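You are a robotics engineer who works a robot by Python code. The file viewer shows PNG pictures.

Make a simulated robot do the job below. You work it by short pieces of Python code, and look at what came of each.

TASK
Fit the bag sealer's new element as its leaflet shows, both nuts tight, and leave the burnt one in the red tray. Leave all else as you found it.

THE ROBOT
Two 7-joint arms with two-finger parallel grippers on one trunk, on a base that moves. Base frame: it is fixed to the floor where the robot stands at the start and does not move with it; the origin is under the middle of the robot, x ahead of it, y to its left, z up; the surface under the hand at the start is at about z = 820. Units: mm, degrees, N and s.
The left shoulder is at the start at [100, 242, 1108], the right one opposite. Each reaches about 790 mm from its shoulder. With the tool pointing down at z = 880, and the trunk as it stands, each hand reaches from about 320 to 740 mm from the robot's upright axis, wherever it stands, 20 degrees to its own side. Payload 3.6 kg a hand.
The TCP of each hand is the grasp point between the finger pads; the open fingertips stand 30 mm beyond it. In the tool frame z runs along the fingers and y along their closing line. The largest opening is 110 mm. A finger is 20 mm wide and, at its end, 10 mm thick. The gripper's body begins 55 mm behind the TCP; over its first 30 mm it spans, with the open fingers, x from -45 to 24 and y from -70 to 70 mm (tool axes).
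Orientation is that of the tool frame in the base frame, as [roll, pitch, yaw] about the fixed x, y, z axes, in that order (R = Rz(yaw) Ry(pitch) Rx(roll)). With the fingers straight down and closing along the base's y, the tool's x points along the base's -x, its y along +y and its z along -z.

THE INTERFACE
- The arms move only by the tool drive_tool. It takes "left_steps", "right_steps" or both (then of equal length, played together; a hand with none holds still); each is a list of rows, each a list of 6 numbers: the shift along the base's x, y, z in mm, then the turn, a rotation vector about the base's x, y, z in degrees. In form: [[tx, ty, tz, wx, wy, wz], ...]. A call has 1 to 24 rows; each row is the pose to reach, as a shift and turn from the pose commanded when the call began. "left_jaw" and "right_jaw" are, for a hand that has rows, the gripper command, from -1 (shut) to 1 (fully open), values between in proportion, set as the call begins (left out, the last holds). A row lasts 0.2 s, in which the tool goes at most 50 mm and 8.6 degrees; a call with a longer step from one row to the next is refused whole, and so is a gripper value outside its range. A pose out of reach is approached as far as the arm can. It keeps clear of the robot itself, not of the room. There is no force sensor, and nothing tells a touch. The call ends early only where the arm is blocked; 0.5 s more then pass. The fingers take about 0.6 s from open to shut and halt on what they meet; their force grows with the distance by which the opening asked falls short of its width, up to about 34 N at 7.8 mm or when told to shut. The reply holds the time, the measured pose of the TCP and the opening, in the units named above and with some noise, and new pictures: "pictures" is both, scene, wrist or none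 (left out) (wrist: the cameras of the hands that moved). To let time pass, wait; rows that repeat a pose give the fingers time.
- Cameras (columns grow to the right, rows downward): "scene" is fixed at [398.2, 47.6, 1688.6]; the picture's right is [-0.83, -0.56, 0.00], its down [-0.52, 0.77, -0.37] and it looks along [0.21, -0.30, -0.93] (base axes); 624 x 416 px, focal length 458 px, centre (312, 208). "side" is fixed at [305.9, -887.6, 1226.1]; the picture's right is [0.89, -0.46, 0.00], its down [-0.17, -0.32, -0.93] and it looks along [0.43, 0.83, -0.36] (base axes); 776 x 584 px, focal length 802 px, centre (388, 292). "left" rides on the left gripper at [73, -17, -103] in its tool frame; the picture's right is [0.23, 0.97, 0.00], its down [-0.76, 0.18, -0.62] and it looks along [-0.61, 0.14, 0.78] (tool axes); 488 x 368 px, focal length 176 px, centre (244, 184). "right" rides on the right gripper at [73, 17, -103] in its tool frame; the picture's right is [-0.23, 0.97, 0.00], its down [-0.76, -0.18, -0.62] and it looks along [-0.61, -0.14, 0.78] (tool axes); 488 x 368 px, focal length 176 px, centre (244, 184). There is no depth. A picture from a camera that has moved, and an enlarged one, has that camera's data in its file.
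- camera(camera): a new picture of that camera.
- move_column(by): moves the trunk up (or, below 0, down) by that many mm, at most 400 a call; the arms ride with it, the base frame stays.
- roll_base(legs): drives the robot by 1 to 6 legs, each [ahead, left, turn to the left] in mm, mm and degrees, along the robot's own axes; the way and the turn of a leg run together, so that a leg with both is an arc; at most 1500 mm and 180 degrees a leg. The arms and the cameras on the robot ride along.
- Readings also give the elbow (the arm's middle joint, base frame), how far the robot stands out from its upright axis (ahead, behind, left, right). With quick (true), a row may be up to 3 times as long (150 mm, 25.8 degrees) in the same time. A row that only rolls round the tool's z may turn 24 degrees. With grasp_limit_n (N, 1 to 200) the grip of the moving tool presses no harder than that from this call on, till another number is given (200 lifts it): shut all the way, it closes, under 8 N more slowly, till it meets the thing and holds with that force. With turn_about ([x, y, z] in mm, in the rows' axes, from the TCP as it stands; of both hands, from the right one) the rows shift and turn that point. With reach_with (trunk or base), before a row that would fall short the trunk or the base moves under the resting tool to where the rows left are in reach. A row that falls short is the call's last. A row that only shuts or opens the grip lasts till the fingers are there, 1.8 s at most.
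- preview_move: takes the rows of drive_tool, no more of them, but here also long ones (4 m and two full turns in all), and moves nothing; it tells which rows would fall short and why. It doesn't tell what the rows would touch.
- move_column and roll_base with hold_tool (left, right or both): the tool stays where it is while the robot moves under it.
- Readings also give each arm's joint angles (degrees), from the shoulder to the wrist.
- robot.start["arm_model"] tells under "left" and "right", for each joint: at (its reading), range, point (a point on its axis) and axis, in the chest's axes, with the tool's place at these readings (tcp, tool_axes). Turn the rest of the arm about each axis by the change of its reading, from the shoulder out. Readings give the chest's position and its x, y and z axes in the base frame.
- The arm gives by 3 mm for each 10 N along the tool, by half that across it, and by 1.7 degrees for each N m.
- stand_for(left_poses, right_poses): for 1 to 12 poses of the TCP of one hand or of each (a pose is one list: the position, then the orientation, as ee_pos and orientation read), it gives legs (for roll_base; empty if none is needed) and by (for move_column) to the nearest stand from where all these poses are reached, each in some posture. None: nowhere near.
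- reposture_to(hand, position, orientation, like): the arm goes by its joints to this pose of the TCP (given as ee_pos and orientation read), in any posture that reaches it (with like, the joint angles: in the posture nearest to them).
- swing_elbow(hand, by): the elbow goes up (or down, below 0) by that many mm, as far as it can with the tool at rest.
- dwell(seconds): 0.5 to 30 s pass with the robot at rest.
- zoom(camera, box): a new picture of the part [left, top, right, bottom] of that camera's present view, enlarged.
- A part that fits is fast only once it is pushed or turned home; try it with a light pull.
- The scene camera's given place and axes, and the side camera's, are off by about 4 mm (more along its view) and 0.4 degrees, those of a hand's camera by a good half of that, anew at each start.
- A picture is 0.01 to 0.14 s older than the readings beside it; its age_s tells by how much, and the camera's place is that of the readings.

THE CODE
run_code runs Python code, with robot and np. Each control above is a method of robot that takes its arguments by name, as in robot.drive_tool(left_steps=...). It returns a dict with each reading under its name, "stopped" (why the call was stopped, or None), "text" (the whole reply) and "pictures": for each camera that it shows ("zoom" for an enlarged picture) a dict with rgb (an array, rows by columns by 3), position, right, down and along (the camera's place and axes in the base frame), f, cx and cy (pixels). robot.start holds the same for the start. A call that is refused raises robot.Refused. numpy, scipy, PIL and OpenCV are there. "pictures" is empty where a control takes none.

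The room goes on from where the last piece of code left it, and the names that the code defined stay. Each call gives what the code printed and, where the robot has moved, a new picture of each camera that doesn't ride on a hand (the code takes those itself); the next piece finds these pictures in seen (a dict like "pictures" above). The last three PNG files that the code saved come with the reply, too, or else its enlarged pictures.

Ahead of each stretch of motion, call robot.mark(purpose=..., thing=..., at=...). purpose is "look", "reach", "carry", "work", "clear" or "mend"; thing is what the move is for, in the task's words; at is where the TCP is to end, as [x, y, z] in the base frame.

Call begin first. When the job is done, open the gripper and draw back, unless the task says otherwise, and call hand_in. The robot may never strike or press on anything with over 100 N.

Request:
begin()

```text
The code runs in /workdir/runs/start0.
t: 0.0
left_ee_pos: [334.0, 95.7, 987.7]
left_orientation: [-180.0, -0.1, -179.9]
left_opening: 110.2
left_joint angles: [124.3, 32.1, -94.6, 134.9, 138.1, -98.9, 131.2]
left_elbow: [361.4, 381.8, 1207.4]
right_ee_pos: [478.1, -310.3, 982.8]
right_orientation: [-180.0, 0.0, -179.9]
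right_opening: 110.0
right_joint angles: [102.4, 62.2, -77.2, 110.9, 139.4, -127.2, 94.2]
right_elbow: [267.1, -502.7, 1113.0]
trunk travel left (down, up): [-225.0, 538.0]
robot x, y, heading: [-1.8, -0.7, 0.1]
stands out: [531.0, 270.0, 444.0, 575.0]
chest position: [81.1, 0.4, 1112.0]
chest axes: [[0.9747, 0.0, -0.2234], [0.0, 1.0, 0.0001], [0.2234, -0.0001, 0.9747]]
at 0 s; pictures: scene, side
```

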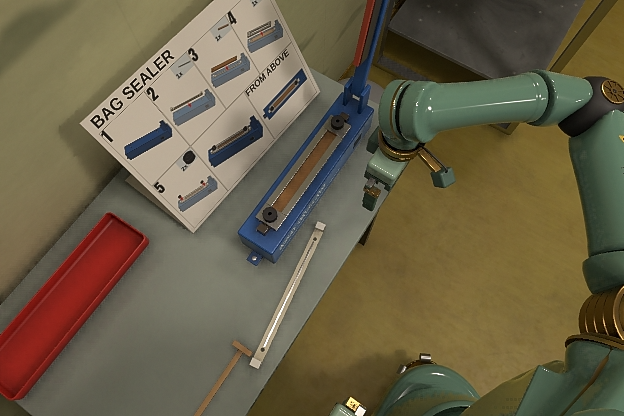

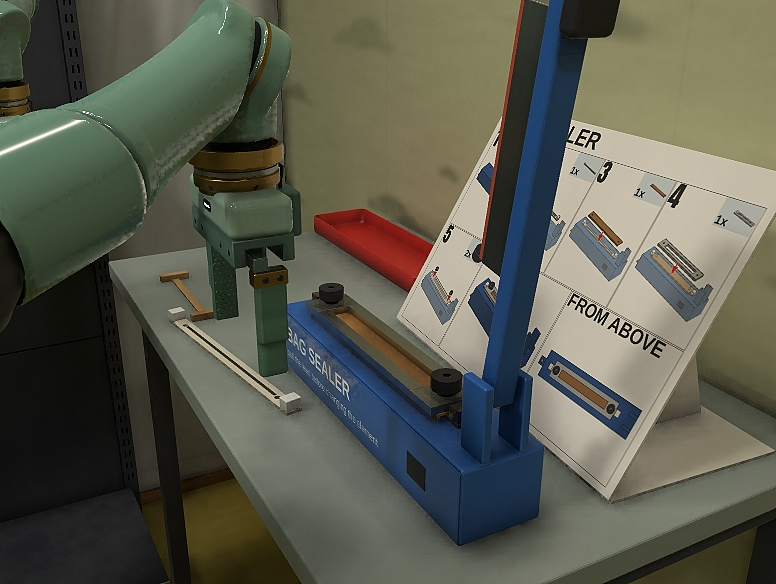

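```python
from PIL import Image
def sv(r,name,key='zoom'):
    Image.fromarray(r['pictures'][key]['rgb']).save(name)
r=robot.zoom(camera='scene',box=[70,0,330,240]); sv(r,'a.png'); print(r['text']); print(r['pictures']['zoom']['rgb'].shape)
r=robot.zoom(camera='side',box=[390,110,776,500]); sv(r,'b.png')
r=robot.zoom(camera='side',box=[140,230,560,560]); sv(r,'c.png')
print(robot.start.keys()); print(robot.start['arm_model'])
```

```text
1.73 times; it has an f, cx and cy of its own
(416, 624, 3)
dict_keys(['stopped', 'text', 't', 'left_ee_pos', 'left_orientation', 'left_opening', 'left_joint angles', 'left_elbow', 'right_ee_pos', 'right_orientation', 'right_opening', 'right_joint angles', 'right_elbow', 'trunk travel left (down, up)', 'robot x, y, heading', 'stands out', 'chest position', 'chest axes', 'pictures', 'arm_model'])
{'left': {'at': [124.25, 32.14, -94.62, 134.86, 138.11, -98.95, 131.16], 'range': [[-66.0, 170.0], [-23.0, 147.0], [-147.0, 147.0], [2.0, 144.0], [-164.0, 164.0], [-164.0, 164.0], [-172.0, 172.0]], 'point': [[19.3, 173.8, 0.1], [19.3, 241.8, 0.1], [84.8, 291.6, 44.8], [251.7, 383.2, 155.7], [262.2, 287.1, 154.5], [232.6, 96.5, 120.9], [244.9, 96.5, 67.3]], 'axis': [[0.0, -1.0, 0.0001], [-0.5633, 0.0001, 0.8262], [-0.6996, -0.532, -0.4769], [0.5261, 0.068, -0.8477], [0.1509, 0.9735, 0.1718], [-0.7476, 0.5693, 0.3422], [-0.2231, -0.0003, 0.9748]], 'slides': [False, False, False, False, False, False, False], 'tcp': [275.0, 96.5, -64.3], 'tool_axes': [[-0.9748, -0.0007, -0.2231], [-0.0008, 1.0, 0.0001], [0.2231, 0.0003, -0.9748]]}, 'right': {'at': [102.43, 62.19, -77.19, 110.85, 139.42, -127.16, 94.2], 'range': [[-66.0, 170.0], [-23.0, 147.0], [-147.0, 147.0], [2.0, 144.0], [-164.0, 164.0], [-164.0, 164.0], [-172.0, 172.0]], 'point': [[19.3, -173.6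, 0.2], [19.3, -241.6, 0.2], [61.9, -324.4, 9.6], [184.6, -504.3, 43.4], [258.7, -455.5, 81.6], [372.3, -310.6, 148.3], [384.6, -310.6, 94.7]], 'axis': [[0.0, -1.0, 0.0001], [0.2158, -0.0001, -0.9764], [0.4556, -0.8845, 0.1008], [-0.4018, -0.1033, 0.9099], [0.5802, 0.74, 0.3403], [0.9535, 0.0637, -0.2944], [0.2236, -0.0011, -0.9747]], 'slides': [False, False, False, False, False, False, False], 'tcp': [414.8, -310.8, -36.9], 'tool_axes': [[-0.9747, -0.001, -0.2236], [-0.0007, 1.0, -0.0013], [0.2236, -0.0011, -0.9747]]}}
at 0 s; pictures: a.png, b.png, c.png
```

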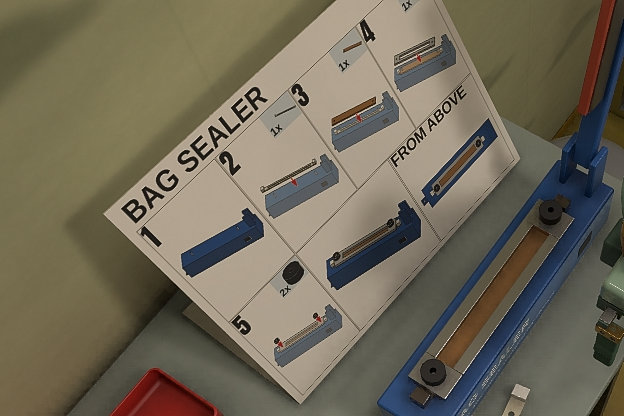

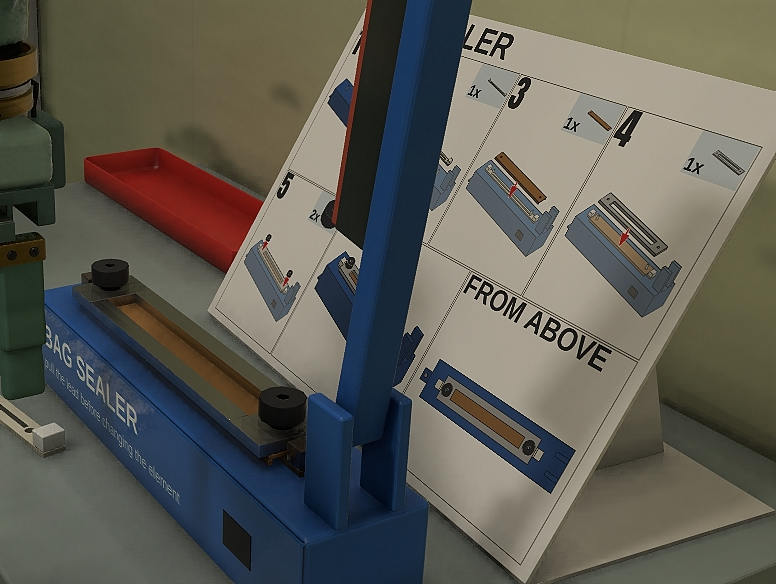

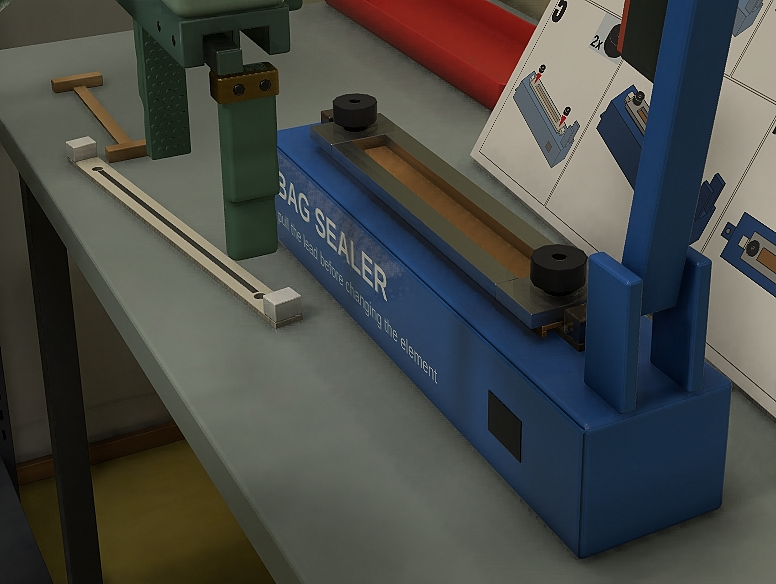

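```python
r=robot.zoom(camera='scene',box=[130,50,250,150]); sv(r,'a.png')
r=robot.zoom(camera='scene',box=[200,0,320,130]); sv(r,'b.png')
r=robot.zoom(camera='scene',box=[150,120,280,230]); sv(r,'c.png')
```

```text
at 0 s; pictures: a.png, b.png, c.png
```

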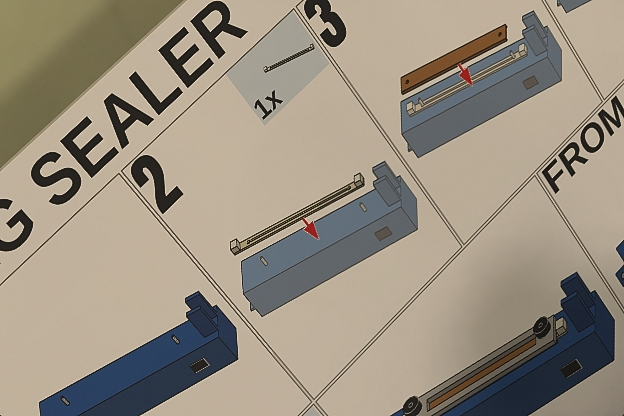

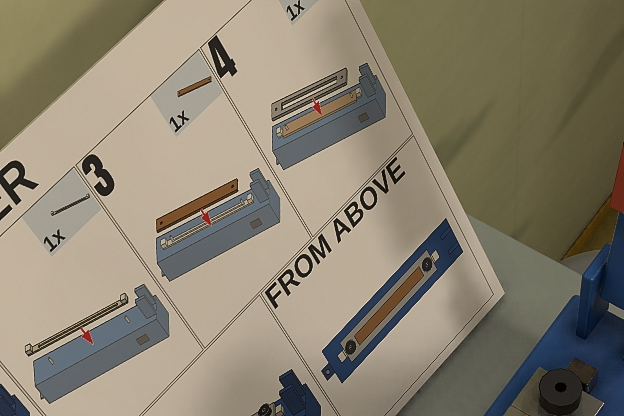

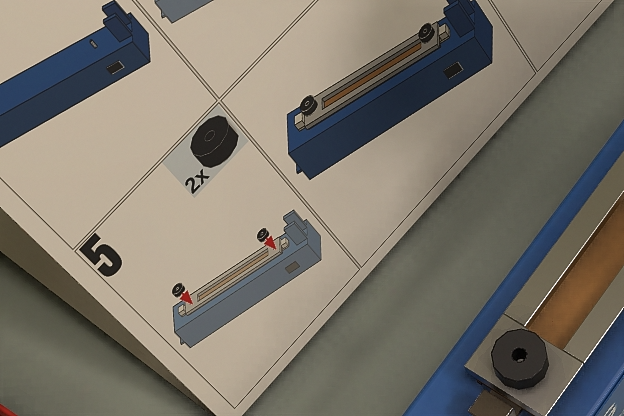

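```python
r=robot.zoom(camera='scene',box=[220,170,340,280]); sv(r,'a.png')
r=robot.zoom(camera='scene',box=[285,75,395,170]); sv(r,'b.png')
r=robot.zoom(camera='scene',box=[150,210,360,416]); sv(r,'c.png')
```

```text
at 0 s; pictures: a.png, b.png, c.png
```

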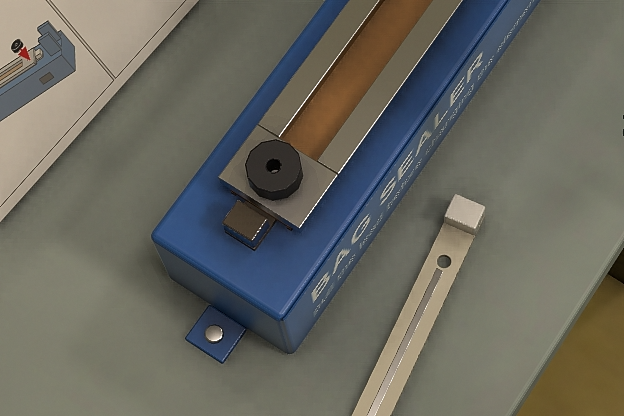

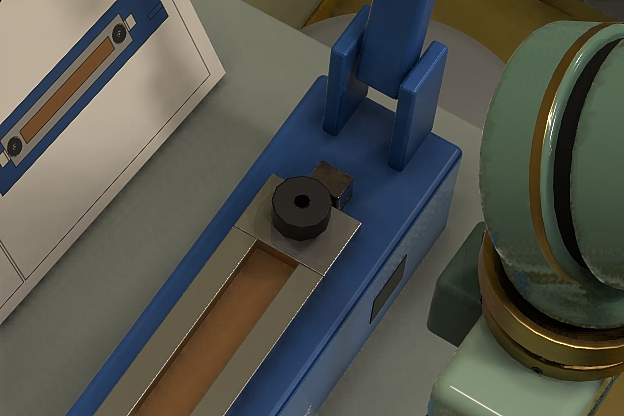

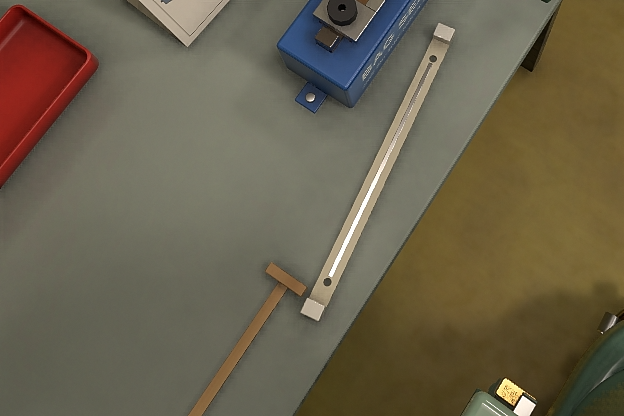

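```python
r=robot.zoom(camera='side',box=[380,350,520,500]); sv(r,'a.png')
r=robot.zoom(camera='side',box=[280,265,410,365]); sv(r,'b.png')
r=robot.zoom(camera='side',box=[140,255,320,425]); sv(r,'c.png')
```

```text
at 0 s; pictures: a.png, b.png, c.png
```

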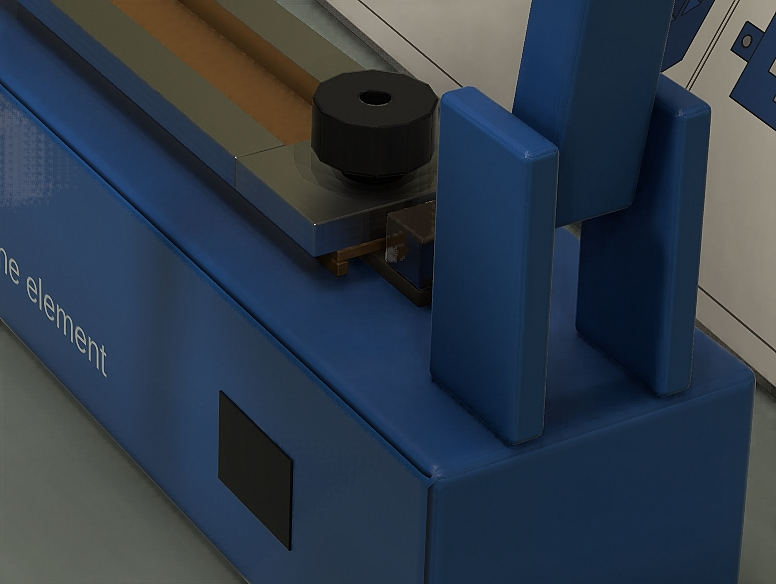

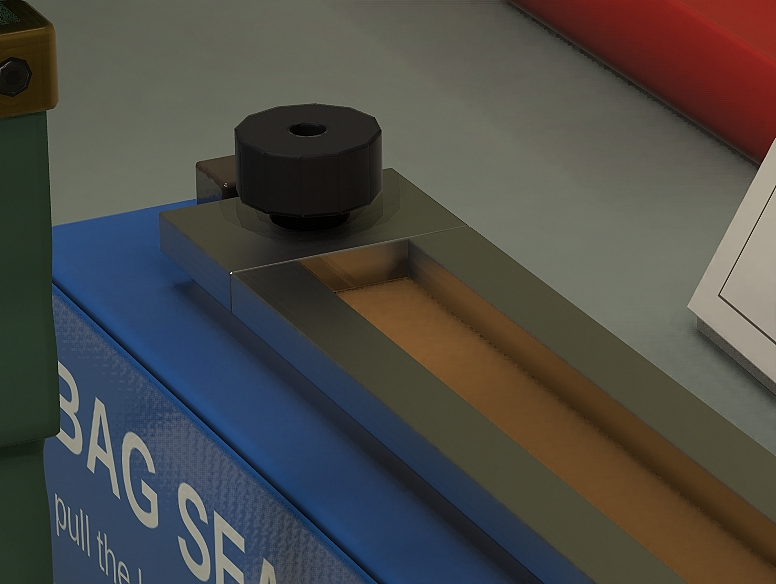

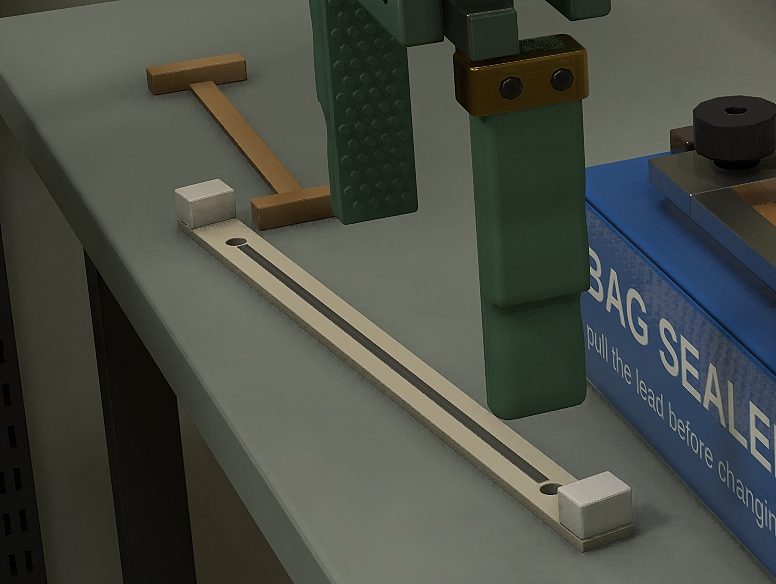

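```python
def ray(p,u,v):
    d=np.array(p['along'])+np.array(p['right'])*(u-p['cx'])/p['f']+np.array(p['down'])*(v-p['cy'])/p['f']
    return np.array(p['position'],float), d/np.linalg.norm(d)
def onz(p,u,v,z):
    o,d=ray(p,u,v); return o+d*(z-o[2])/d[2]
def proj(p,X):
    d=np.array(X,float)-np.array(p['position']); a=d@np.array(p['along'])
    return np.array([p['cx']+p['f']*(d@np.array(p['right']))/a,p['cy']+p['f']*(d@np.array(p['down']))/a])
def tri(obs):
    A=np.zeros((3,3));b=np.zeros(3);rs=[]
    for p,u,v in obs:
        o,d=ray(p,u,v);M=np.eye(3)-np.outer(d,d);A+=M;b+=M@o;rs.append((o,M))
    X=np.linalg.solve(A,b)
    return X,[round(float(np.linalg.norm(M@(X-o))),2) for o,M in rs]
np.set_printoptions(precision=2,suppress=True,linewidth=150)
def Z(cam,box,name=None):
    r=robot.zoom(camera=cam,box=box); p=r['pictures']['zoom']
    if name: Image.fromarray(p['rgb']).save(name)
    return p
def C(cam,name=None,s=2):
    r=robot.camera(camera=cam); p=r['pictures'][cam]
    if name:
        im=Image.fromarray(p['rgb']); im.resize((im.width*s,im.height*s),Image.LANCZOS).save(name)
    return p
L0=C('left','a.png'); R0=C('right','b.png')
for p in (L0,R0,robot.start['pictures']['scene'],robot.start['pictures']['side']): print({k:v for k,v in p.items() if k!='rgb'})
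sA=Z('scene',[220,170,340,280]); sB=Z('scene',[285,75,395,170]); sC=Z('scene',[150,210,360,416])
dA=Z('side',[380,350,520,500]); dB=Z('side',[280,265,410,365]); dC=Z('side',[140,255,320,425])
print('nutA top',tri([(sA,273.5,165),(dB,307.5,129)]))
print('nutB top',tri([(sB,302,201),(dA,375,97)]))
print('new hole1',tri([(sA,444,261),(dC,550,488)]))
print('new hole2',tri([(sC,327,282),(dC,236,242)]))
print('new tab1',tri([(sA,465.5,211),(dC,595,487)]))
print('frame corner A near',tri([(sA,298,227),(dB,160,212)]))
print('frame corner B near',tri([(sB,361,223),(dA,315,224)]))
```

```text
{'position': array([ 261.5,   78.6, 1091.6]), 'right': array([-0.23,  0.97,  0.  ]), 'down': array([0.76, 0.18, 0.62]), 'along': array([ 0.61,  0.14, -0.78]), 'f': 176.0, 'cx': 244.0, 'cy': 184.0, 'age_s': 0.042}
{'position': array([ 406.2, -294.9, 1085. ]), 'right': array([ 0.23,  0.97, -0.  ]), 'down': array([ 0.76, -0.18,  0.62]), 'along': array([ 0.61, -0.14, -0.78]), 'f': 176.0, 'cx': 244.0, 'cy': 184.0, 'age_s': 0.049}
{'position': array([ 398.2,   47.6, 1688.6]), 'right': array([-0.83, -0.56,  0.  ]), 'down': array([-0.52,  0.77, -0.37]), 'along': array([ 0.21, -0.3 , -0.93]), 'f': 458.5, 'cx': 312.0, 'cy': 208.0, 'age_s': 0.066}
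{'position': array([ 305.9, -887.6, 1226.1]), 'right': array([ 0.89, -0.46,  0.  ]), 'down': array([-0.17, -0.32, -0.93]), 'along': array([ 0.43,  0.83, -0.36]), 'f': 802.3, 'cx': 388.0, 'cy': 292.0, 'age_s': 0.079}
nutA top (array([ 620.35, -149.35,  922.11]), [3.7, 3.7])
nutB top (array([ 625.39, -378.97,  921.11]), [3.63, 3.63])
new hole1 (array([ 543.48, -181.51,  824.28]), [4.27, 4.27])
new hole2 (array([504.67,  44.56, 824.68]), [4.26, 4.26])
new tab1 (array([ 548.08, -207.36,  835.88]), [3.68, 3.68])
frame corner A near (array([ 596.87, -134.87,  904.9 ]), [3.97, 3.97])
frame corner B near (array([ 602.28, -394.09,  903.7 ]), [3.64, 3.64])
at 0 s; pictures: a.png, b.png
```

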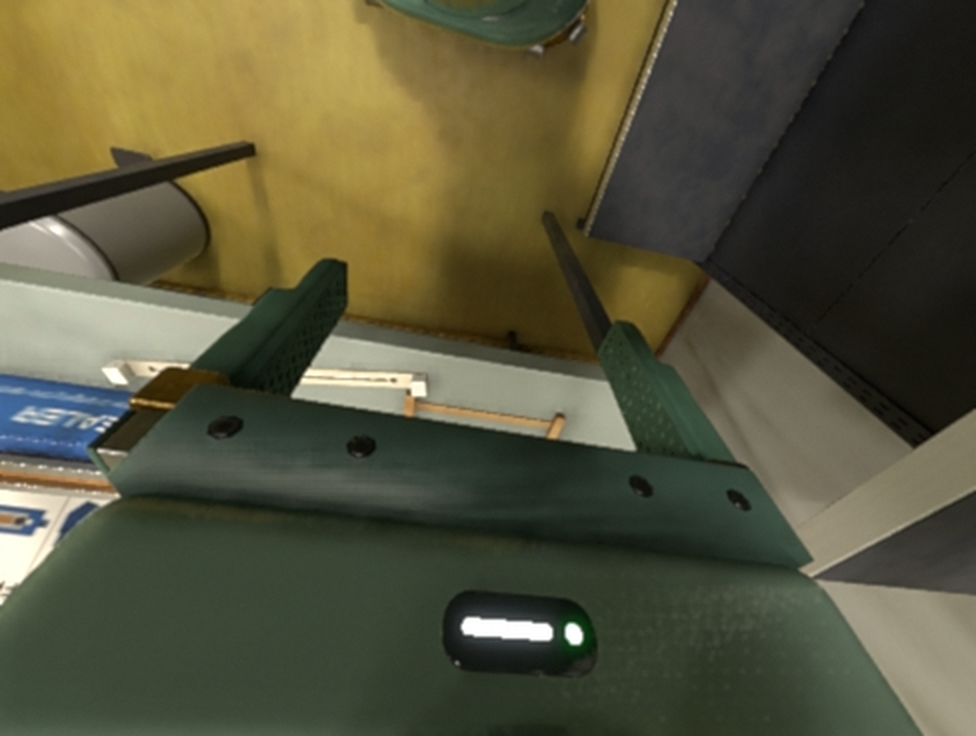

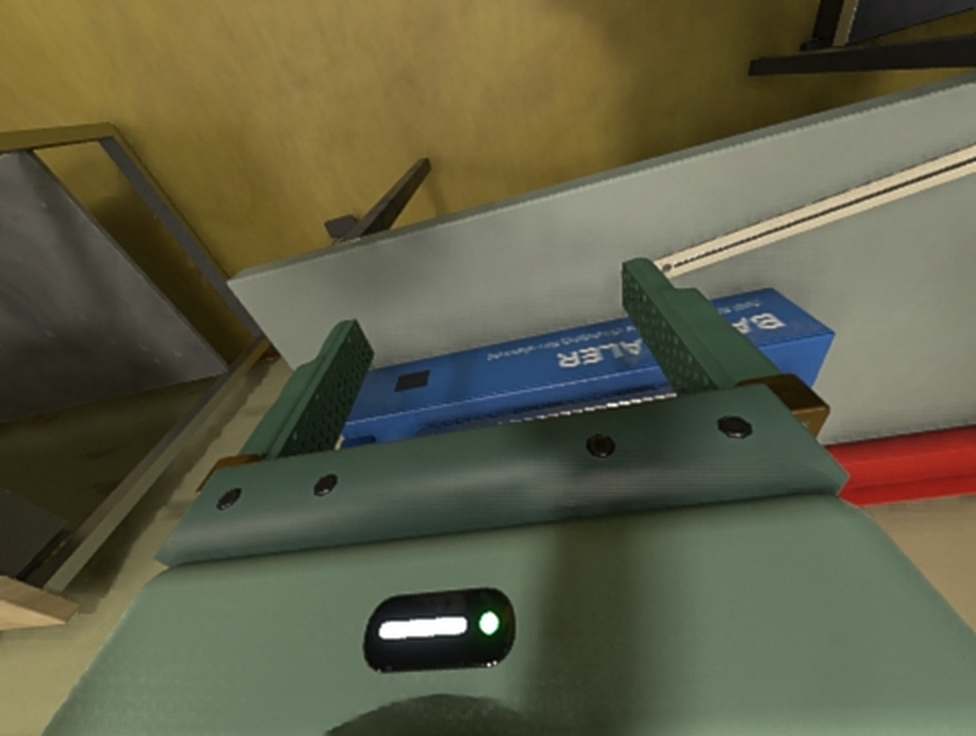

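```python
dF=Z('side',[190,250,320,385],'a.png')
sF=Z('scene',[345,130,465,220],'b.png')
sL=Z('scene',[310,0,420,120],'c.png')
for dx in (-10,10):
    for dy in (-65,-55,55,65):
        X=np.array([478.1+dx,-310.3+dy,952.8]); print(X,proj(dF,X),proj(sF,X))
```

```text
[ 468.1 -375.3  952.8] [439.06 549.02] [343.05 123.48]
[ 468.1 -365.3  952.8] [419.94 525.34] [330.29 142.4 ]
[ 468.1 -255.3  952.8] [239.83 302.31] [183.46 360.09]
[ 468.1 -245.3  952.8] [225.78 284.91] [169.5  380.79]
[ 488.1 -375.3  952.8] [549.17 524.73] [298.59  97.98]
[ 488.1 -365.3  952.8] [528.82 501.72] [285.73 116.71]
[ 488.1 -255.3  952.8] [336.72 284.46] [137.8 332.2]
[ 488.1 -245.3  952.8] [321.71 267.48] [123.73 352.69]
at 0 s; pictures: a.png, b.png, c.png
```

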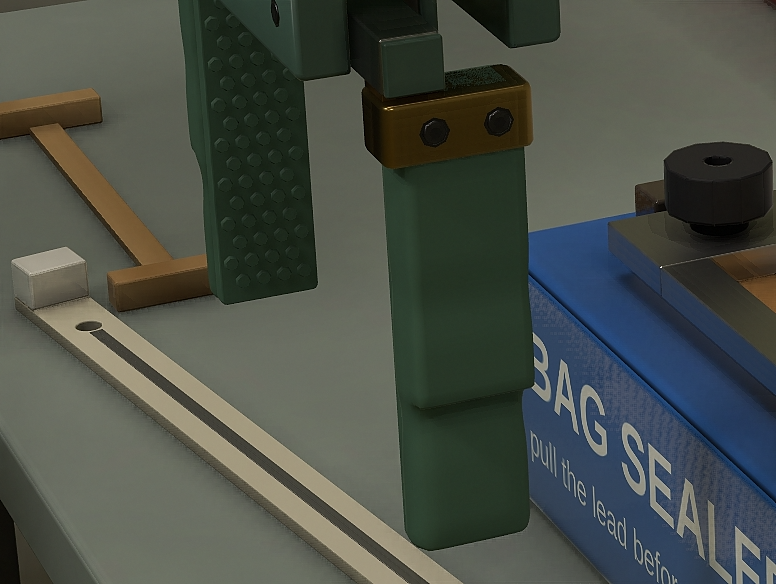

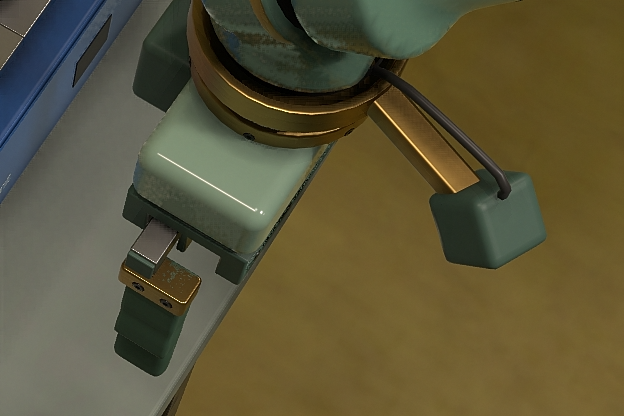

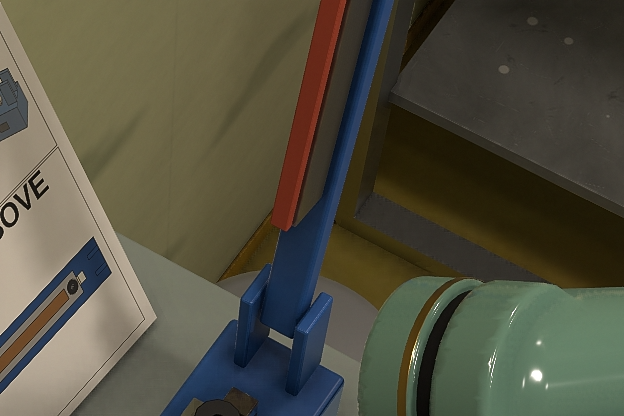

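```python
dL=Z('side',[420,200,620,480],'a.png')
dL2=Z('side',[440,0,680,280],'b.png')
dE=Z('side',[420,420,570,560],'c.png')
```

```text
at 0 s; pictures: a.png, b.png, c.png
```

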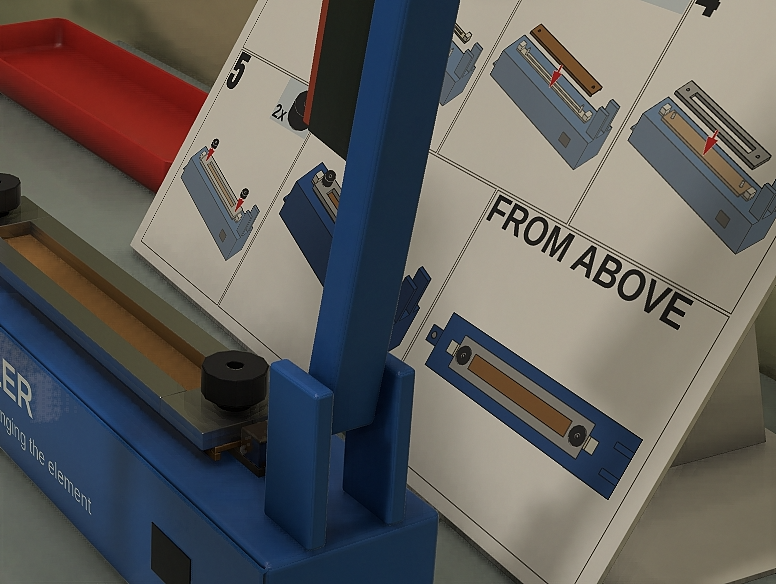

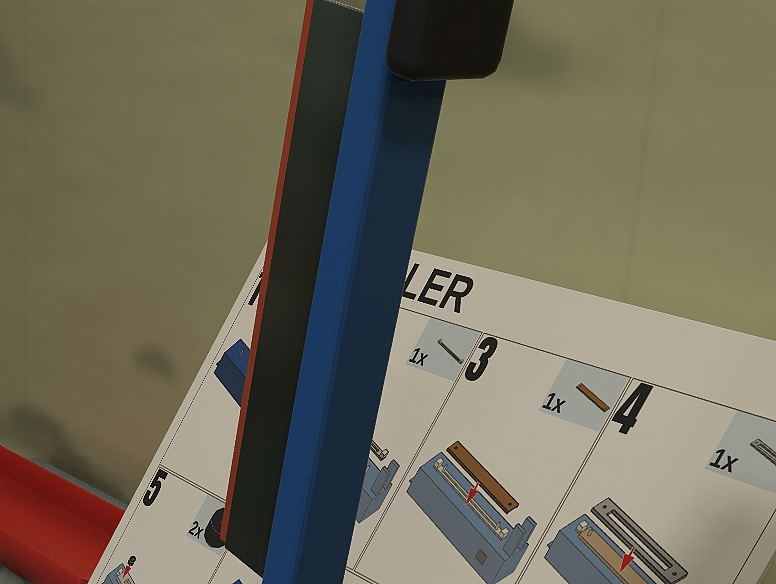

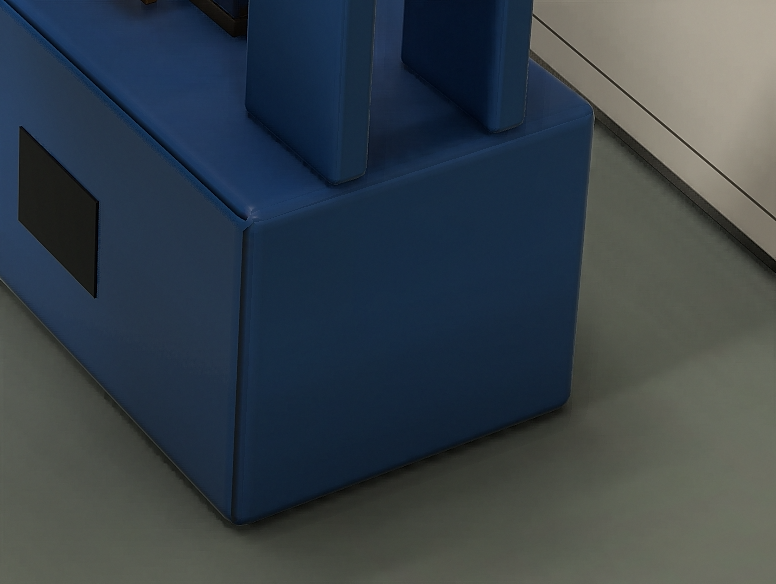

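```python
rA=Z('right',[300,110,430,210],'a.png')
rB=Z('right',[140,140,250,230],'b.png')
lA=Z('left',[140,120,300,230],'c.png')
```

```text
at 0 s; pictures: a.png, b.png, c.png
```

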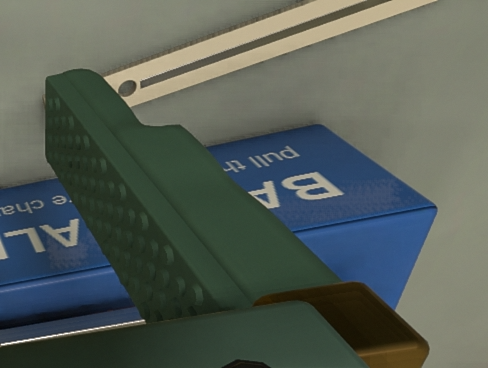

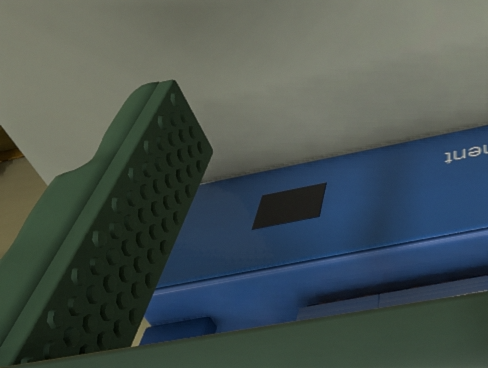

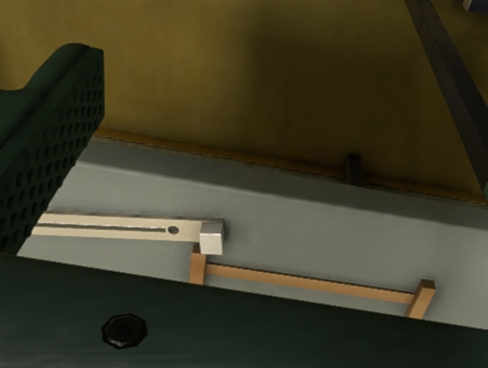

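```python
from scipy.optimize import least_squares
from scipy.spatial.transform import Rotation as Rot
CAMS=['scene','side','left','right']
CORR={c:np.zeros(6) for c in CAMS}
def meta(p): return {k:(np.array(v,float) if k in('position','right','down','along') else v) for k,v in p.items() if k!='rgb'}
def cc(cam,p,c=None):
    c=CORR[cam] if c is None else c
    R=np.array([p['right'],p['down'],p['along']],float).T
    U,_,Vt=np.linalg.svd(R);R=U@Vt
    R2=R@Rot.from_rotvec(np.radians(c[3:])).as_matrix()
    return dict(position=np.array(p['position'])+R@c[:3],right=R2[:,0],down=R2[:,1],along=R2[:,2],f=p['f'],cx=p['cx'],cy=p['cy'])
OBS=[];KNOWN={}
def ob(name,cam,p,u,v,s=1.5): OBS.append((name,cam,meta(p),u,v,s))
ob('nutA','scene',sA,273.5,165);ob('nutA','side',dB,307.5,129)
ob('nutB','scene',sB,302,201);ob('nutB','side',dA,375,97)
ob('h1','scene',sA,444,261);ob('h1','side',dC,550,488);ob('h1','right',rA,127.5,88)
ob('h2','scene',sC,327,282);ob('h2','side',dC,236,242);ob('h2','left',lA,173.5,230)
ob('fAn','scene',sA,298,227);ob('fAn','side',dB,160,212)
ob('fAf','scene',sA,219,179);ob('fAf','side',dB,391,168)
ob('fBn','scene',sB,361,223);ob('fBn','side',dA,315,224)
ob('fBs','scene',sB,324,275);ob('fBs','side',dA,236,157)
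ob('fAs','scene',sA,338,174);ob('fAs','side',dB,232,272)
ob('fAsf','scene',sA,259,124.5);ob('fAsf','side',dB,467,225)
ob('sk1','side',dE,20,126);ob('sk1','right',rB,321,217);ob('sk1','scene',sB,375,299,2.5)
ob('sk2','side',dE,96,202);ob('sk2','right',rB,251,230);ob('sk2','scene',sB,406,254,2.5)
ob('sk3','side',dE,94,298);ob('sk3','right',rB,262,196)
ob('sk4','side',dE,19,220);ob('sk4','right',rB,327,182)
ob('bAtop','scene',sA,282,319,3);ob('bAtop','right',rA,437,209,3)
ob('bAbot','scene',sA,294,354,3);ob('bAbot','right',rA,322,124,3)
ob('tab1','scene',sA,465.5,211,2);ob('tab1','side',dC,595,487,2)
ob('tab2','scene',sC,313,309,2);ob('tab2','side',dC,204,189,2);ob('tab2','left',lA,211,243,2)
T=np.array([478.1,-310.3,952.8])
def kn(name,X,s=0.7): KNOWN[name]=(np.array(X,float),s)
kn('f1',T+[-10,55,0]);ob('f1','side',dF,222,305,3);ob('f1','right',rA,46,75,3)
kn('f2',T+[10,55,0]);ob('f2','side',dF,318,287,3);ob('f2','right',rA,46,161,3)
kn('f3',T+[-10,-55,0]);ob('f3','right',rB,174,79,3)
kn('f4',T+[10,-55,0]);ob('f4','right',rB,214,151,3)
kn('f5',T+[-10,-65,0],1);ob('f5','side',dF,420,553,4)
kn('f6',T+[10,-65,0],1);ob('f6','side',dF,531,528,4)
kn('f7',T+[-10,65,0],1);ob('f7','scene',sF,162,379,3)
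kn('f8',T+[10,65,0],1);ob('f8','scene',sF,112,349,3)
PTS={}
EXTRA=[]
def BA(verbose=True):
    names=sorted({o[0] for o in OBS})
    x0=[CORR[c] for c in CAMS]
    for n in names:
        if n in KNOWN: x0.append(KNOWN[n][0])
        else: x0.append(tri([(cc(o[1],o[2]),o[3],o[4]) for o in OBS if o[0]==n])[0])
    x0=np.concatenate(x0)
    sig={'scene':[3,3,5,.3,.3,.3],'side':[3,3,5,.3,.3,.3],'left':[1.7,1.7,2.5,.2,.2,.2],'right':[1.7,1.7,2.5,.2,.2,.2]}
    def res(x):
        cs={c:x[6*i:6*i+6] for i,c in enumerate(CAMS)}
        P={n:x[24+3*i:27+3*i] for i,n in enumerate(names)}
        r=[]
        for n,c,p,u,v,s in OBS: r+=list((proj(cc(c,p,cs[c]),P[n])-[u,v])/s)
        for c in CAMS: r+=list(cs[c]/sig[c])
        for n in names:
            if n in KNOWN: r+=list((P[n]-KNOWN[n][0])/KNOWN[n][1])
        for f in EXTRA: r+=list(f(P))
        return np.array(r)
    s=least_squares(res,x0,loss='soft_l1')
    for i,c in enumerate(CAMS): CORR[c]=s.x[6*i:6*i+6].copy()
    for i,n in enumerate(names): PTS[n]=s.x[24+3*i:27+3*i].copy()
    if verbose:
        for c in CAMS: print(c,CORR[c])
        r=res(s.x)
        for n in names: print(n,PTS[n],[(o[1],np.round(r[2*i:2*i+2]*o[5],1).tolist()) for i,o in enumerate(OBS) if o[0]==n])
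EXTRA.append(lambda P:[(P['nutA'][2]-P['nutB'][2])/.3,(P['h1'][2]-P['h2'][2])/.2,(P['fAn'][2]-P['fBn'][2])/.2,(P['fAn'][2]-P['fAf'][2])/.2])
BA()
print(sA['right'].tolist())
```

```text
scene [ 1.07 -0.24  3.24 -0.1   0.24  0.06]
side [ 1.11 -1.68  3.14 -0.11  0.16 -0.05]
left [ 0.97  0.44  0.41 -0.03  0.08 -0.01]
right [ 1.23 -1.23  0.78 -0.04  0.08 -0.03]
bAbot [ 578.95 -100.44  823.75] [('scene', [-0.1, -0.2]), ('right', [0.0, -0.2])]
bAtop [ 580.32 -100.25  888.9 ] [('scene', [-0.5, -1.0]), ('right', [0.2, -0.7])]
f1 [ 468.2  -255.24  952.66] [('side', [-0.6, -0.6]), ('right', [-0.6, 0.2])]
f2 [ 488.2  -255.23  952.8 ] [('side', [0.8, -1.2]), ('right', [-0.8, -2.1])]
f3 [ 468.19 -365.6   953.  ] [('right', [1.0, -1.0])]
f4 [ 487.87 -365.53  952.79] [('right', [1.2, 0.6])]
f5 [ 468.14 -375.28  952.87] [('side', [-0.1, 0.2])]
f6 [ 488.17 -375.26  952.92] [('side', [-0.1, 0.4])]
f7 [ 467.52 -245.34  952.77] [('scene', [-1.7, -0.8])]
f8 [ 488.26 -245.24  952.8 ] [('scene', [0.6, 0.1])]
fAf [ 642.68 -136.77  904.47] [('scene', [-0.7, -1.3]), ('side', [-0.4, 0.1])]
fAn [ 595.99 -137.68  904.48] [('scene', [0.5, 1.0]), ('side', [0.4, 0.1])]
fAs [ 596.42 -170.55  904.76] [('scene', [-0.4, -0.4]), ('side', [-0.2, 0.1])]
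fAsf [ 642.83 -169.93  904.94] [('scene', [-0.3, -0.4]), ('side', [-0.1, 0.1])]
fBn [ 600.54 -396.2   904.47] [('scene', [0.0, -0.2]), ('side', [-0.1, -0.1])]
fBs [ 599.63 -364.02  904.87] [('scene', [0.2, 0.2]), ('side', [0.1, -0.1])]
h1 [ 542.55 -184.22  824.67] [('scene', [1.0, 0.4]), ('side', [0.4, 0.1]), ('right', [0.4, 0.3])]
h2 [504.53  40.97 824.67] [('scene', [0.8, -0.1]), ('side', [0.3, -0.2]), ('left', [0.4, -0.2])]
nutA [ 619.43 -152.32  921.69] [('scene', [0.1, 0.4]), ('side', [0.1, 0.1])]
nutB [ 623.52 -381.27  921.67] [('scene', [0.2, 0.0]), ('side', [0.1, -0.2])]
sk1 [ 583.79 -386.65  863.93] [('side', [0.1, -0.1]), ('right', [-0.9, -0.0]), ('scene', [-1.7, 2.4])]
sk2 [ 583.95 -416.67  864.06] [('side', [0.2, -0.1]), ('right', [0.1, -0.2]), ('scene', [1.0, 0.5])]
sk3 [ 584.03 -416.52  842.19] [('side', [0.0, -0.0]), ('right', [-0.0, -0.0])]
sk4 [ 583.78 -386.57  841.89] [('side', [-0.3, 0.3]), ('right', [0.2, 1.0])]
tab1 [ 547.41 -209.87  836.35] [('scene', [-0.5, -0.5]), ('side', [-0.4, 0.1])]
tab2 [500.08  66.46 836.61] [('scene', [0.3, 0.2]), ('side', [-0.1, 0.3]), ('left', [0.0, 0.7])]
[-0.8271, -0.5621, 0.0]
at 0 s; pictures: none, as the robot has not moved
```

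```python
S=lambda p:cc('scene',p); D=lambda p:cc('side',p)
A=PTS['nutA'].copy();B=PTS['nutB'].copy()
ux=(B-A);ux[2]=0;Ls=np.linalg.norm(ux);ux/=Ls; wx=np.array([-ux[1],ux[0],0])
def loc(X): d=np.array(X)-A; return np.array([d@ux,d@wx,X[2]])
def onw(p,u,v,w):
    o,d=ray(p,u,v); return o+d*(w-(o-A)@wx)/(d@wx)
def onu(p,u,v,w):
    o,d=ray(p,u,v); return o+d*(w-(o-A)@ux)/(d@ux)
print(Ls,ux,wx)
for n in ['fAn','fAf','fBn','fAs','fBs','bAtop']: print(n,loc(PTS[n]))
X,e=tri([(S(sL),288,231),(D(dL),304,125)]);print('pad bottom near',loc(X),e)
print('pad bottom far',loc(onz(S(sL),272,224,X[2])))
print('pad top',loc(onw(D(dL2),307,0,loc(X)[1])),'bottom',loc(onw(D(dL2),220,540,loc(X)[1])))
X,e=tri([(S(sB),436,41),(D(dA),528,155)]);print('post near top back',loc(X),e)
print('post near top front',loc(onz(D(dA),441,94,X[2])),'post bottom front',loc(onz(D(dA),430,375,890)),loc(onz(S(sB),390,166,890)),loc(onz(S(sB),402,171,890)))
print('far post bottom',loc(onz(S(sB),324,130,890)),loc(onz(S(sB),336,136,890)))
print('lever near-side edges',[loc(onw(D(dL),u,v,-12)) for u,v in [(312,365),(378,0),(335,380),(405,0)]])
# nut
print('nut dia', np.linalg.norm(onz(D(dB),235,130,921.7)-onz(D(dB),382,130,921.7)))
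print('nut hole', np.linalg.norm(onz(D(dB),289,130,921.7)-onz(D(dB),326,130,921.7)))
for v in (156,217,229): print(loc(onu(D(dB),310,v,-12)))
print('frame thick',loc(onu(D(dA),315,256,loc(PTS['fBn'])[0])))
print('cover corner',[loc(onu(D(dA),u,v,244)) for u,v in [(337,252),(337,262),(337,275),(347,274),(385,250)]])
print('old tab A',[loc(onz(S(sA),u,v,905)) for u,v in [(223,222),(252,241),(268,218),(241,201)]])
print('old tab B',[loc(onz(S(sB),u,v,905)) for u,v in [(322,160),(354,178),(338,198)]])
print('old tab B side',[loc(onw(D(dA),u,v,-9)) for u,v in [(386,214),(420,240),(420,290),(420,305)]])
print('new tab1',[onz(S(sA),u,v,836.4) for u,v in [(455,194),(486,206),(476,228),(444,216)]])
print('new hole dia',np.linalg.norm(onz(S(sA),436.5,261,824.7)-onz(S(sA),452,261,824.7)))
print('new strip corner', [onz(D(dC),u,v,824.7) for u,v in [(583,543),(634,526)]], [onz(D(dC),u,v,821) for u,v in [(583,552),(634,535)]])
sc=S(meta(robot.start['pictures']['scene'])); sd=D(meta(robot.start['pictures']['side']))
print('tray',[onz(sc,u,v,845) for u,v in [(108,211),(151,238),(20,402),(0,335)]])
print('tray corner tri',tri([(sc,151,238),(sd,445,255)]))
print('leaflet',[onz(sc,u,v,822) for u,v in [(193,233),(320,91),(124,178)]])
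print('leaflet top',tri([(sc,80,123),(sd,502,120)]))
print('table edge',[onz(sc,u,v,821) for u,v in [(247,414),(360,238),(0,304),(120,170)]],[onz(sd,u,v,821) for u,v in [(110,261),(290,583),(776,440)]])
print('wood',[onz(D(dC),u,v,829) for u,v in [(147,68),(245,60),(258,208),(330,195)]])
```

```text
228.98137711989668 [ 0.02 -1.    0.  ] [1.   0.02 0.  ]
fAn [-15.06 -23.18 904.48]
fAf [-15.14  23.53 904.47]
fBn [243.5  -23.24 904.47]
fAs [ 17.82 -23.34 904.76]
fBs [211.31 -23.58 904.87]
bAtop [-52.76 -38.18 888.9 ]
pad bottom near [ 275.5    -4.9  1037.05] [0.1, 0.1]
pad bottom far [ 274.86    4.09 1037.05]
pad top [ 306.33   -4.9  1214.34] bottom [ 274.93   -4.9  1037.59]
post near top back [311.4  -17.21 952.5 ] [2.37, 2.37]
post near top front [284.28 -21.02 952.5 ] post bottom front [284.08 -20.79 890.  ] [285.11 -15.1  890.  ] [285.83 -21.14 890.  ]
far post bottom [285.11  20.82 890.  ] [285.37  14.41 890.  ]
lever near-side edges [array([296.93, -12.  , 955.34]), array([ 321.78,  -12.  , 1093.23]), array([310.77, -12.  , 955.84]), array([ 335.01,  -12.  , 1096.32])]
nut dia 26.649167999015322
nut hole 6.707598672013891
[-12.     5.69 911.27]
[-12.     5.37 899.16]
[-12.     5.31 896.76]
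frame thick [243.5  -23.04 896.83]
cover corner [array([244.  , -17.98, 896.65]), array([244.  , -17.91, 894.25]), array([244.  , -17.82, 891.11]), array([244.  , -15.35, 890.67]), array([244.  ,  -6.06, 893.88])]
old tab A [array([-32.28,   8.41, 905.  ]), array([-32.52,  -8.59, 905.  ]), array([-18.97,  -8.33, 905.  ]), array([-18.99,   7.38, 905.  ])]
old tab B [array([261.73,   8.65, 905.  ]), array([261.54,  -8.52, 905.  ]), array([248.58,  -7.94, 905.  ])]
old tab B side [array([248.38,  -9.  , 905.45]), array([261.29,  -9.  , 905.82]), array([261.99,  -9.  , 894.47]), array([262.2 ,  -9.  , 891.04])]
new tab1 [array([ 556.73, -214.46,  836.4 ]), array([ 539.74, -217.99,  836.4 ]), array([ 537.39, -205.06,  836.4 ]), array([ 554.71, -201.22,  836.4 ])]
new hole dia 8.051864935096928
new strip corner [array([ 539.69, -219.42,  824.7 ]), array([ 556.42, -216.93,  824.7 ])] [array([ 539.99, -218.16,  821.  ]), array([ 556.76, -215.72,  821.  ])]
tray [array([907.64,   1.18, 845.  ]), array([801.01,  -4.1 , 845.  ]), array([790.85, 338.7 , 845.  ]), array([902.43, 282.06, 845.  ])]
tray corner tri (array([816.31, -12.74, 872.89]), [27.58, 27.58])
leaflet [array([750.21, -59.87, 822.  ]), array([ 728.32, -480.1 ,  822.  ]), array([945.03, -72.67, 822.  ])]
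leaflet top (array([ 897.45,  -65.99, 1070.07]), [9.25, 9.25])
table edge [array([464.61, 141.98, 821.  ]), array([ 471.13, -236.82,  821.  ]), array([959.74, 250.11, 821.  ]), array([965.17, -81.85, 821.  ])] [array([463.97, 346.9 , 821.  ]), array([ 458.12, -442.73,  821.  ]), array([ 935.24, -471.26,  821.  ])]
wood [array([514.25, 227.63, 829.  ]), array([553.22, 218.79, 829.  ]), array([517.24,  58.1 , 829.  ]), array([544.25,  58.19, 829.  ])]
at 0 s; pictures: none, as the robot has not moved
```

```python
import cv2
gD=Z('side',[130,0,370,280],'a.png')
gS=Z('scene',[350,60,480,200],'b.png')
gD2=Z('side',[170,150,320,300],'c.png')
```

```text
at 0 s; pictures: a.png, b.png, c.png
```

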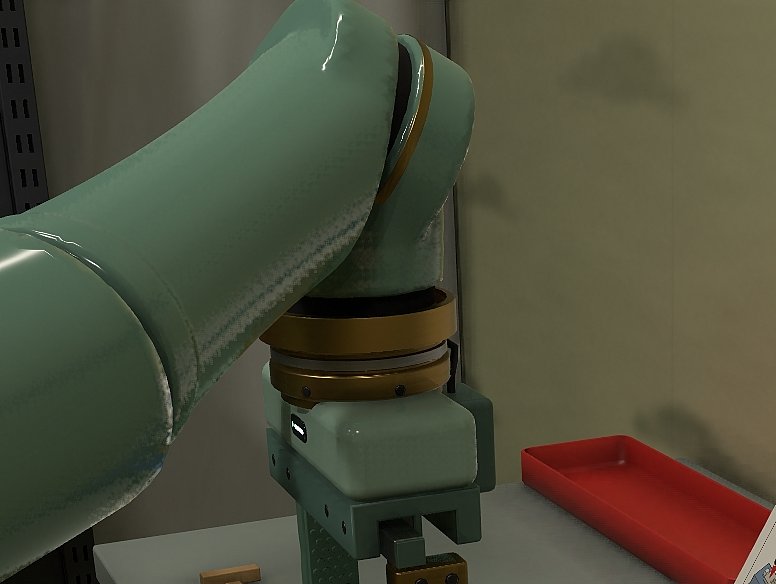

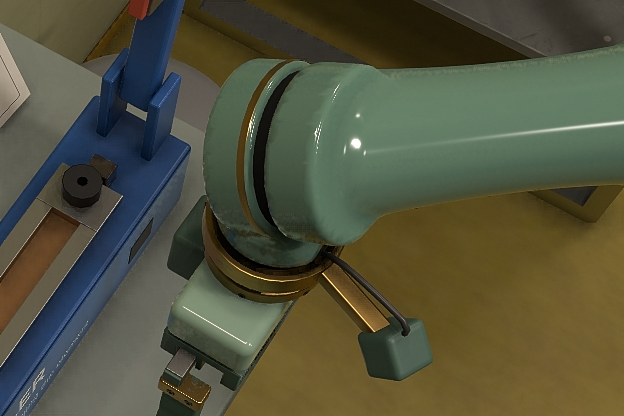

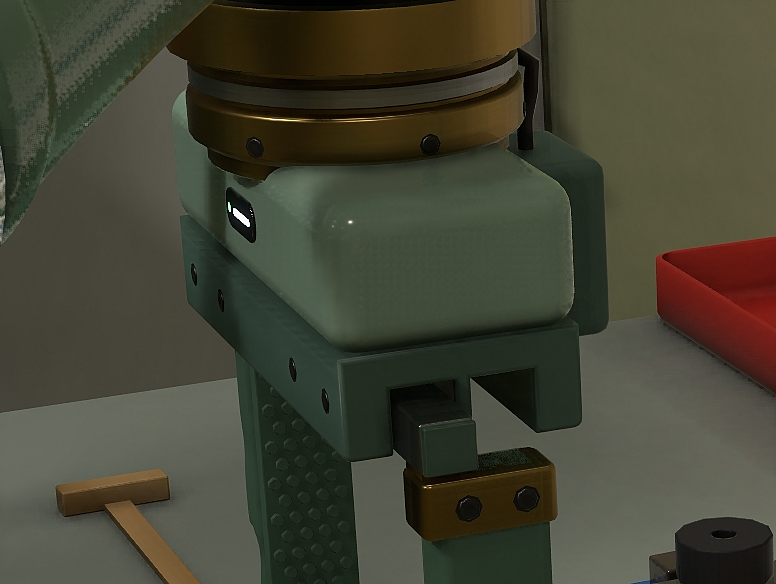

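```python
T0=np.array([478.1,-310.3,982.8])
def ony(p,u,v,y):
    o,d=ray(p,u,v); return o+d*(y-o[1])/d[1]
def onx(p,u,v,x):
    o,d=ray(p,u,v); return o+d*(x-o[0])/d[0]
g=D(gD2)
c=onx(g,345,461,T0[0]-24)-T0; print('rail near bottom',c, onz(g,345,461,T0[2]+55)-T0, onz(g,582,424,T0[2]+55)-T0,onz(g,188,303,T0[2]+55)-T0)
for y in (-52,-56,-60):
    print(y,[ony(g,u,v,T0[1]+y)-T0 for u,v in [(345,461),(582,424),(340,360),(578,321),(345,215),(568,190)]])
print('ring',[ony(g,u,v,T0[1])-T0 for u,v in [(187,90),(522,80),(166,30),(538,20)]])
g=D(gD)
print('wrist',[ony(g,u,v,T0[1])-T0 for u,v in [(457,300),(443,250),(475,100),(410,35)]])
s=S(gS)
print('cam block',[onz(s,u,v,T0[2]+125)-T0 for u,v in [(360,333),(420,318),(431,360),(397,380)]])
print('wrist from above',[onz(s,u,v,T0[2]+190)-T0 for u,v in [(205,140),(204,180),(225,80),(215,225),(250,58)]])
print('motor block',[onz(s,u,v,T0[2]+85)-T0 for u,v in [(172,236),(200,195)]])
def ori(yaw): return [180,0,180+yaw]
for h,P in (('right',[620,-152,938]),('right',[623.5,-381,938]),('left',[620,-152,938]),('left',[620,-120,925]),('right',[850,150,880]),('left',[850,150,880]),('right',[850,30,880])):
    kw={h+'_poses':[P+ori(0)]}
    r=robot.stand_for(**kw); print(h,P,r['text'])
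```

```text
rail near bottom [-24.   -60.35  56.29] [-23.   -56.81  55.  ] [ 22.21 -56.97  55.  ] [-22.86  52.79  55.  ]
-52 [array([-21.64, -52.  ,  53.25]), array([ 24.05, -52.  ,  53.19]), array([-21.22, -52.  ,  72.34]), array([ 24.13, -52.  ,  73.29]), array([-18.45, -52.  ,  98.7 ]), array([ 23.28, -52.  ,  98.26])]
-56 [array([-22.77, -56.  ,  54.7 ]), array([ 22.57, -56.  ,  54.64]), array([-22.36, -56.  ,  73.65]), array([ 22.65, -56.  ,  74.6 ]), array([-19.61, -56.  ,  99.81]), array([ 21.8 , -56.  ,  99.37])]
-60 [array([-23.9 , -60.  ,  56.16]), array([ 21.09, -60.  ,  56.1 ]), array([-23.49, -60.  ,  74.97]), array([ 21.16, -60.  ,  75.9 ]), array([-20.77, -60.  , 100.92]), array([ 20.33, -60.  , 100.49])]
ring [array([-31.83,  -0.  , 111.77]), array([ 33.92,  -0.  , 106.95]), array([-34.74,  -0.  , 123.32]), array([ 37.79,  -0.  , 118.43])]
wrist [array([ 37.85,  -0.  , 127.01]), array([ 33.44,  -0.  , 145.29]), array([ 47.87,  -0.  , 196.25]), array([ 25.37,  -0.  , 218.19])]
cam block [array([-62.57,  29.39, 125.  ]), array([-82.28,   6.53, 125.  ]), array([-96.74,  23.08, 125.  ]), array([-88.42,  41.05, 125.  ])]
wrist from above [array([ 37.88,  21.24, 190.  ]), array([ 27.64,  39.13, 190.  ]), array([ 46.82, -11.14, 190.  ]), array([ 12.09,  55.79, 190.  ]), array([ 43.54, -27.85, 190.  ])]
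motor block [array([46.02, 12.41, 85.  ]), array([ 46.7 , -16.76,  85.  ])]
right [620, -152, 938] legs: [[75.0, 0.0, 0.0]]
by: 0.0
right [623.5, -381, 938] legs: [[75.0, 0.0, 0.0]]
by: 0.0
left [620, -152, 938] legs: [[75.0, -75.0, 0.0], [0.0, 0.0, -15.0]]
by: 0.0
left [620, -120, 925] legs: [[150.0, -75.0, 0.0]]
by: 0.0
right [850, 150, 880] legs: [[300.0, 75.0, 0.0], [0.0, 0.0, 15.0]]
by: 0.0
left [850, 150, 880] legs: [[300.0, 0.0, 0.0]]
by: 0.0
right [850, 30, 880] legs: [[300.0, 0.0, 0.0], [0.0, 0.0, 15.0]]
by: 0.0
at 0 s; pictures: scene, side
```

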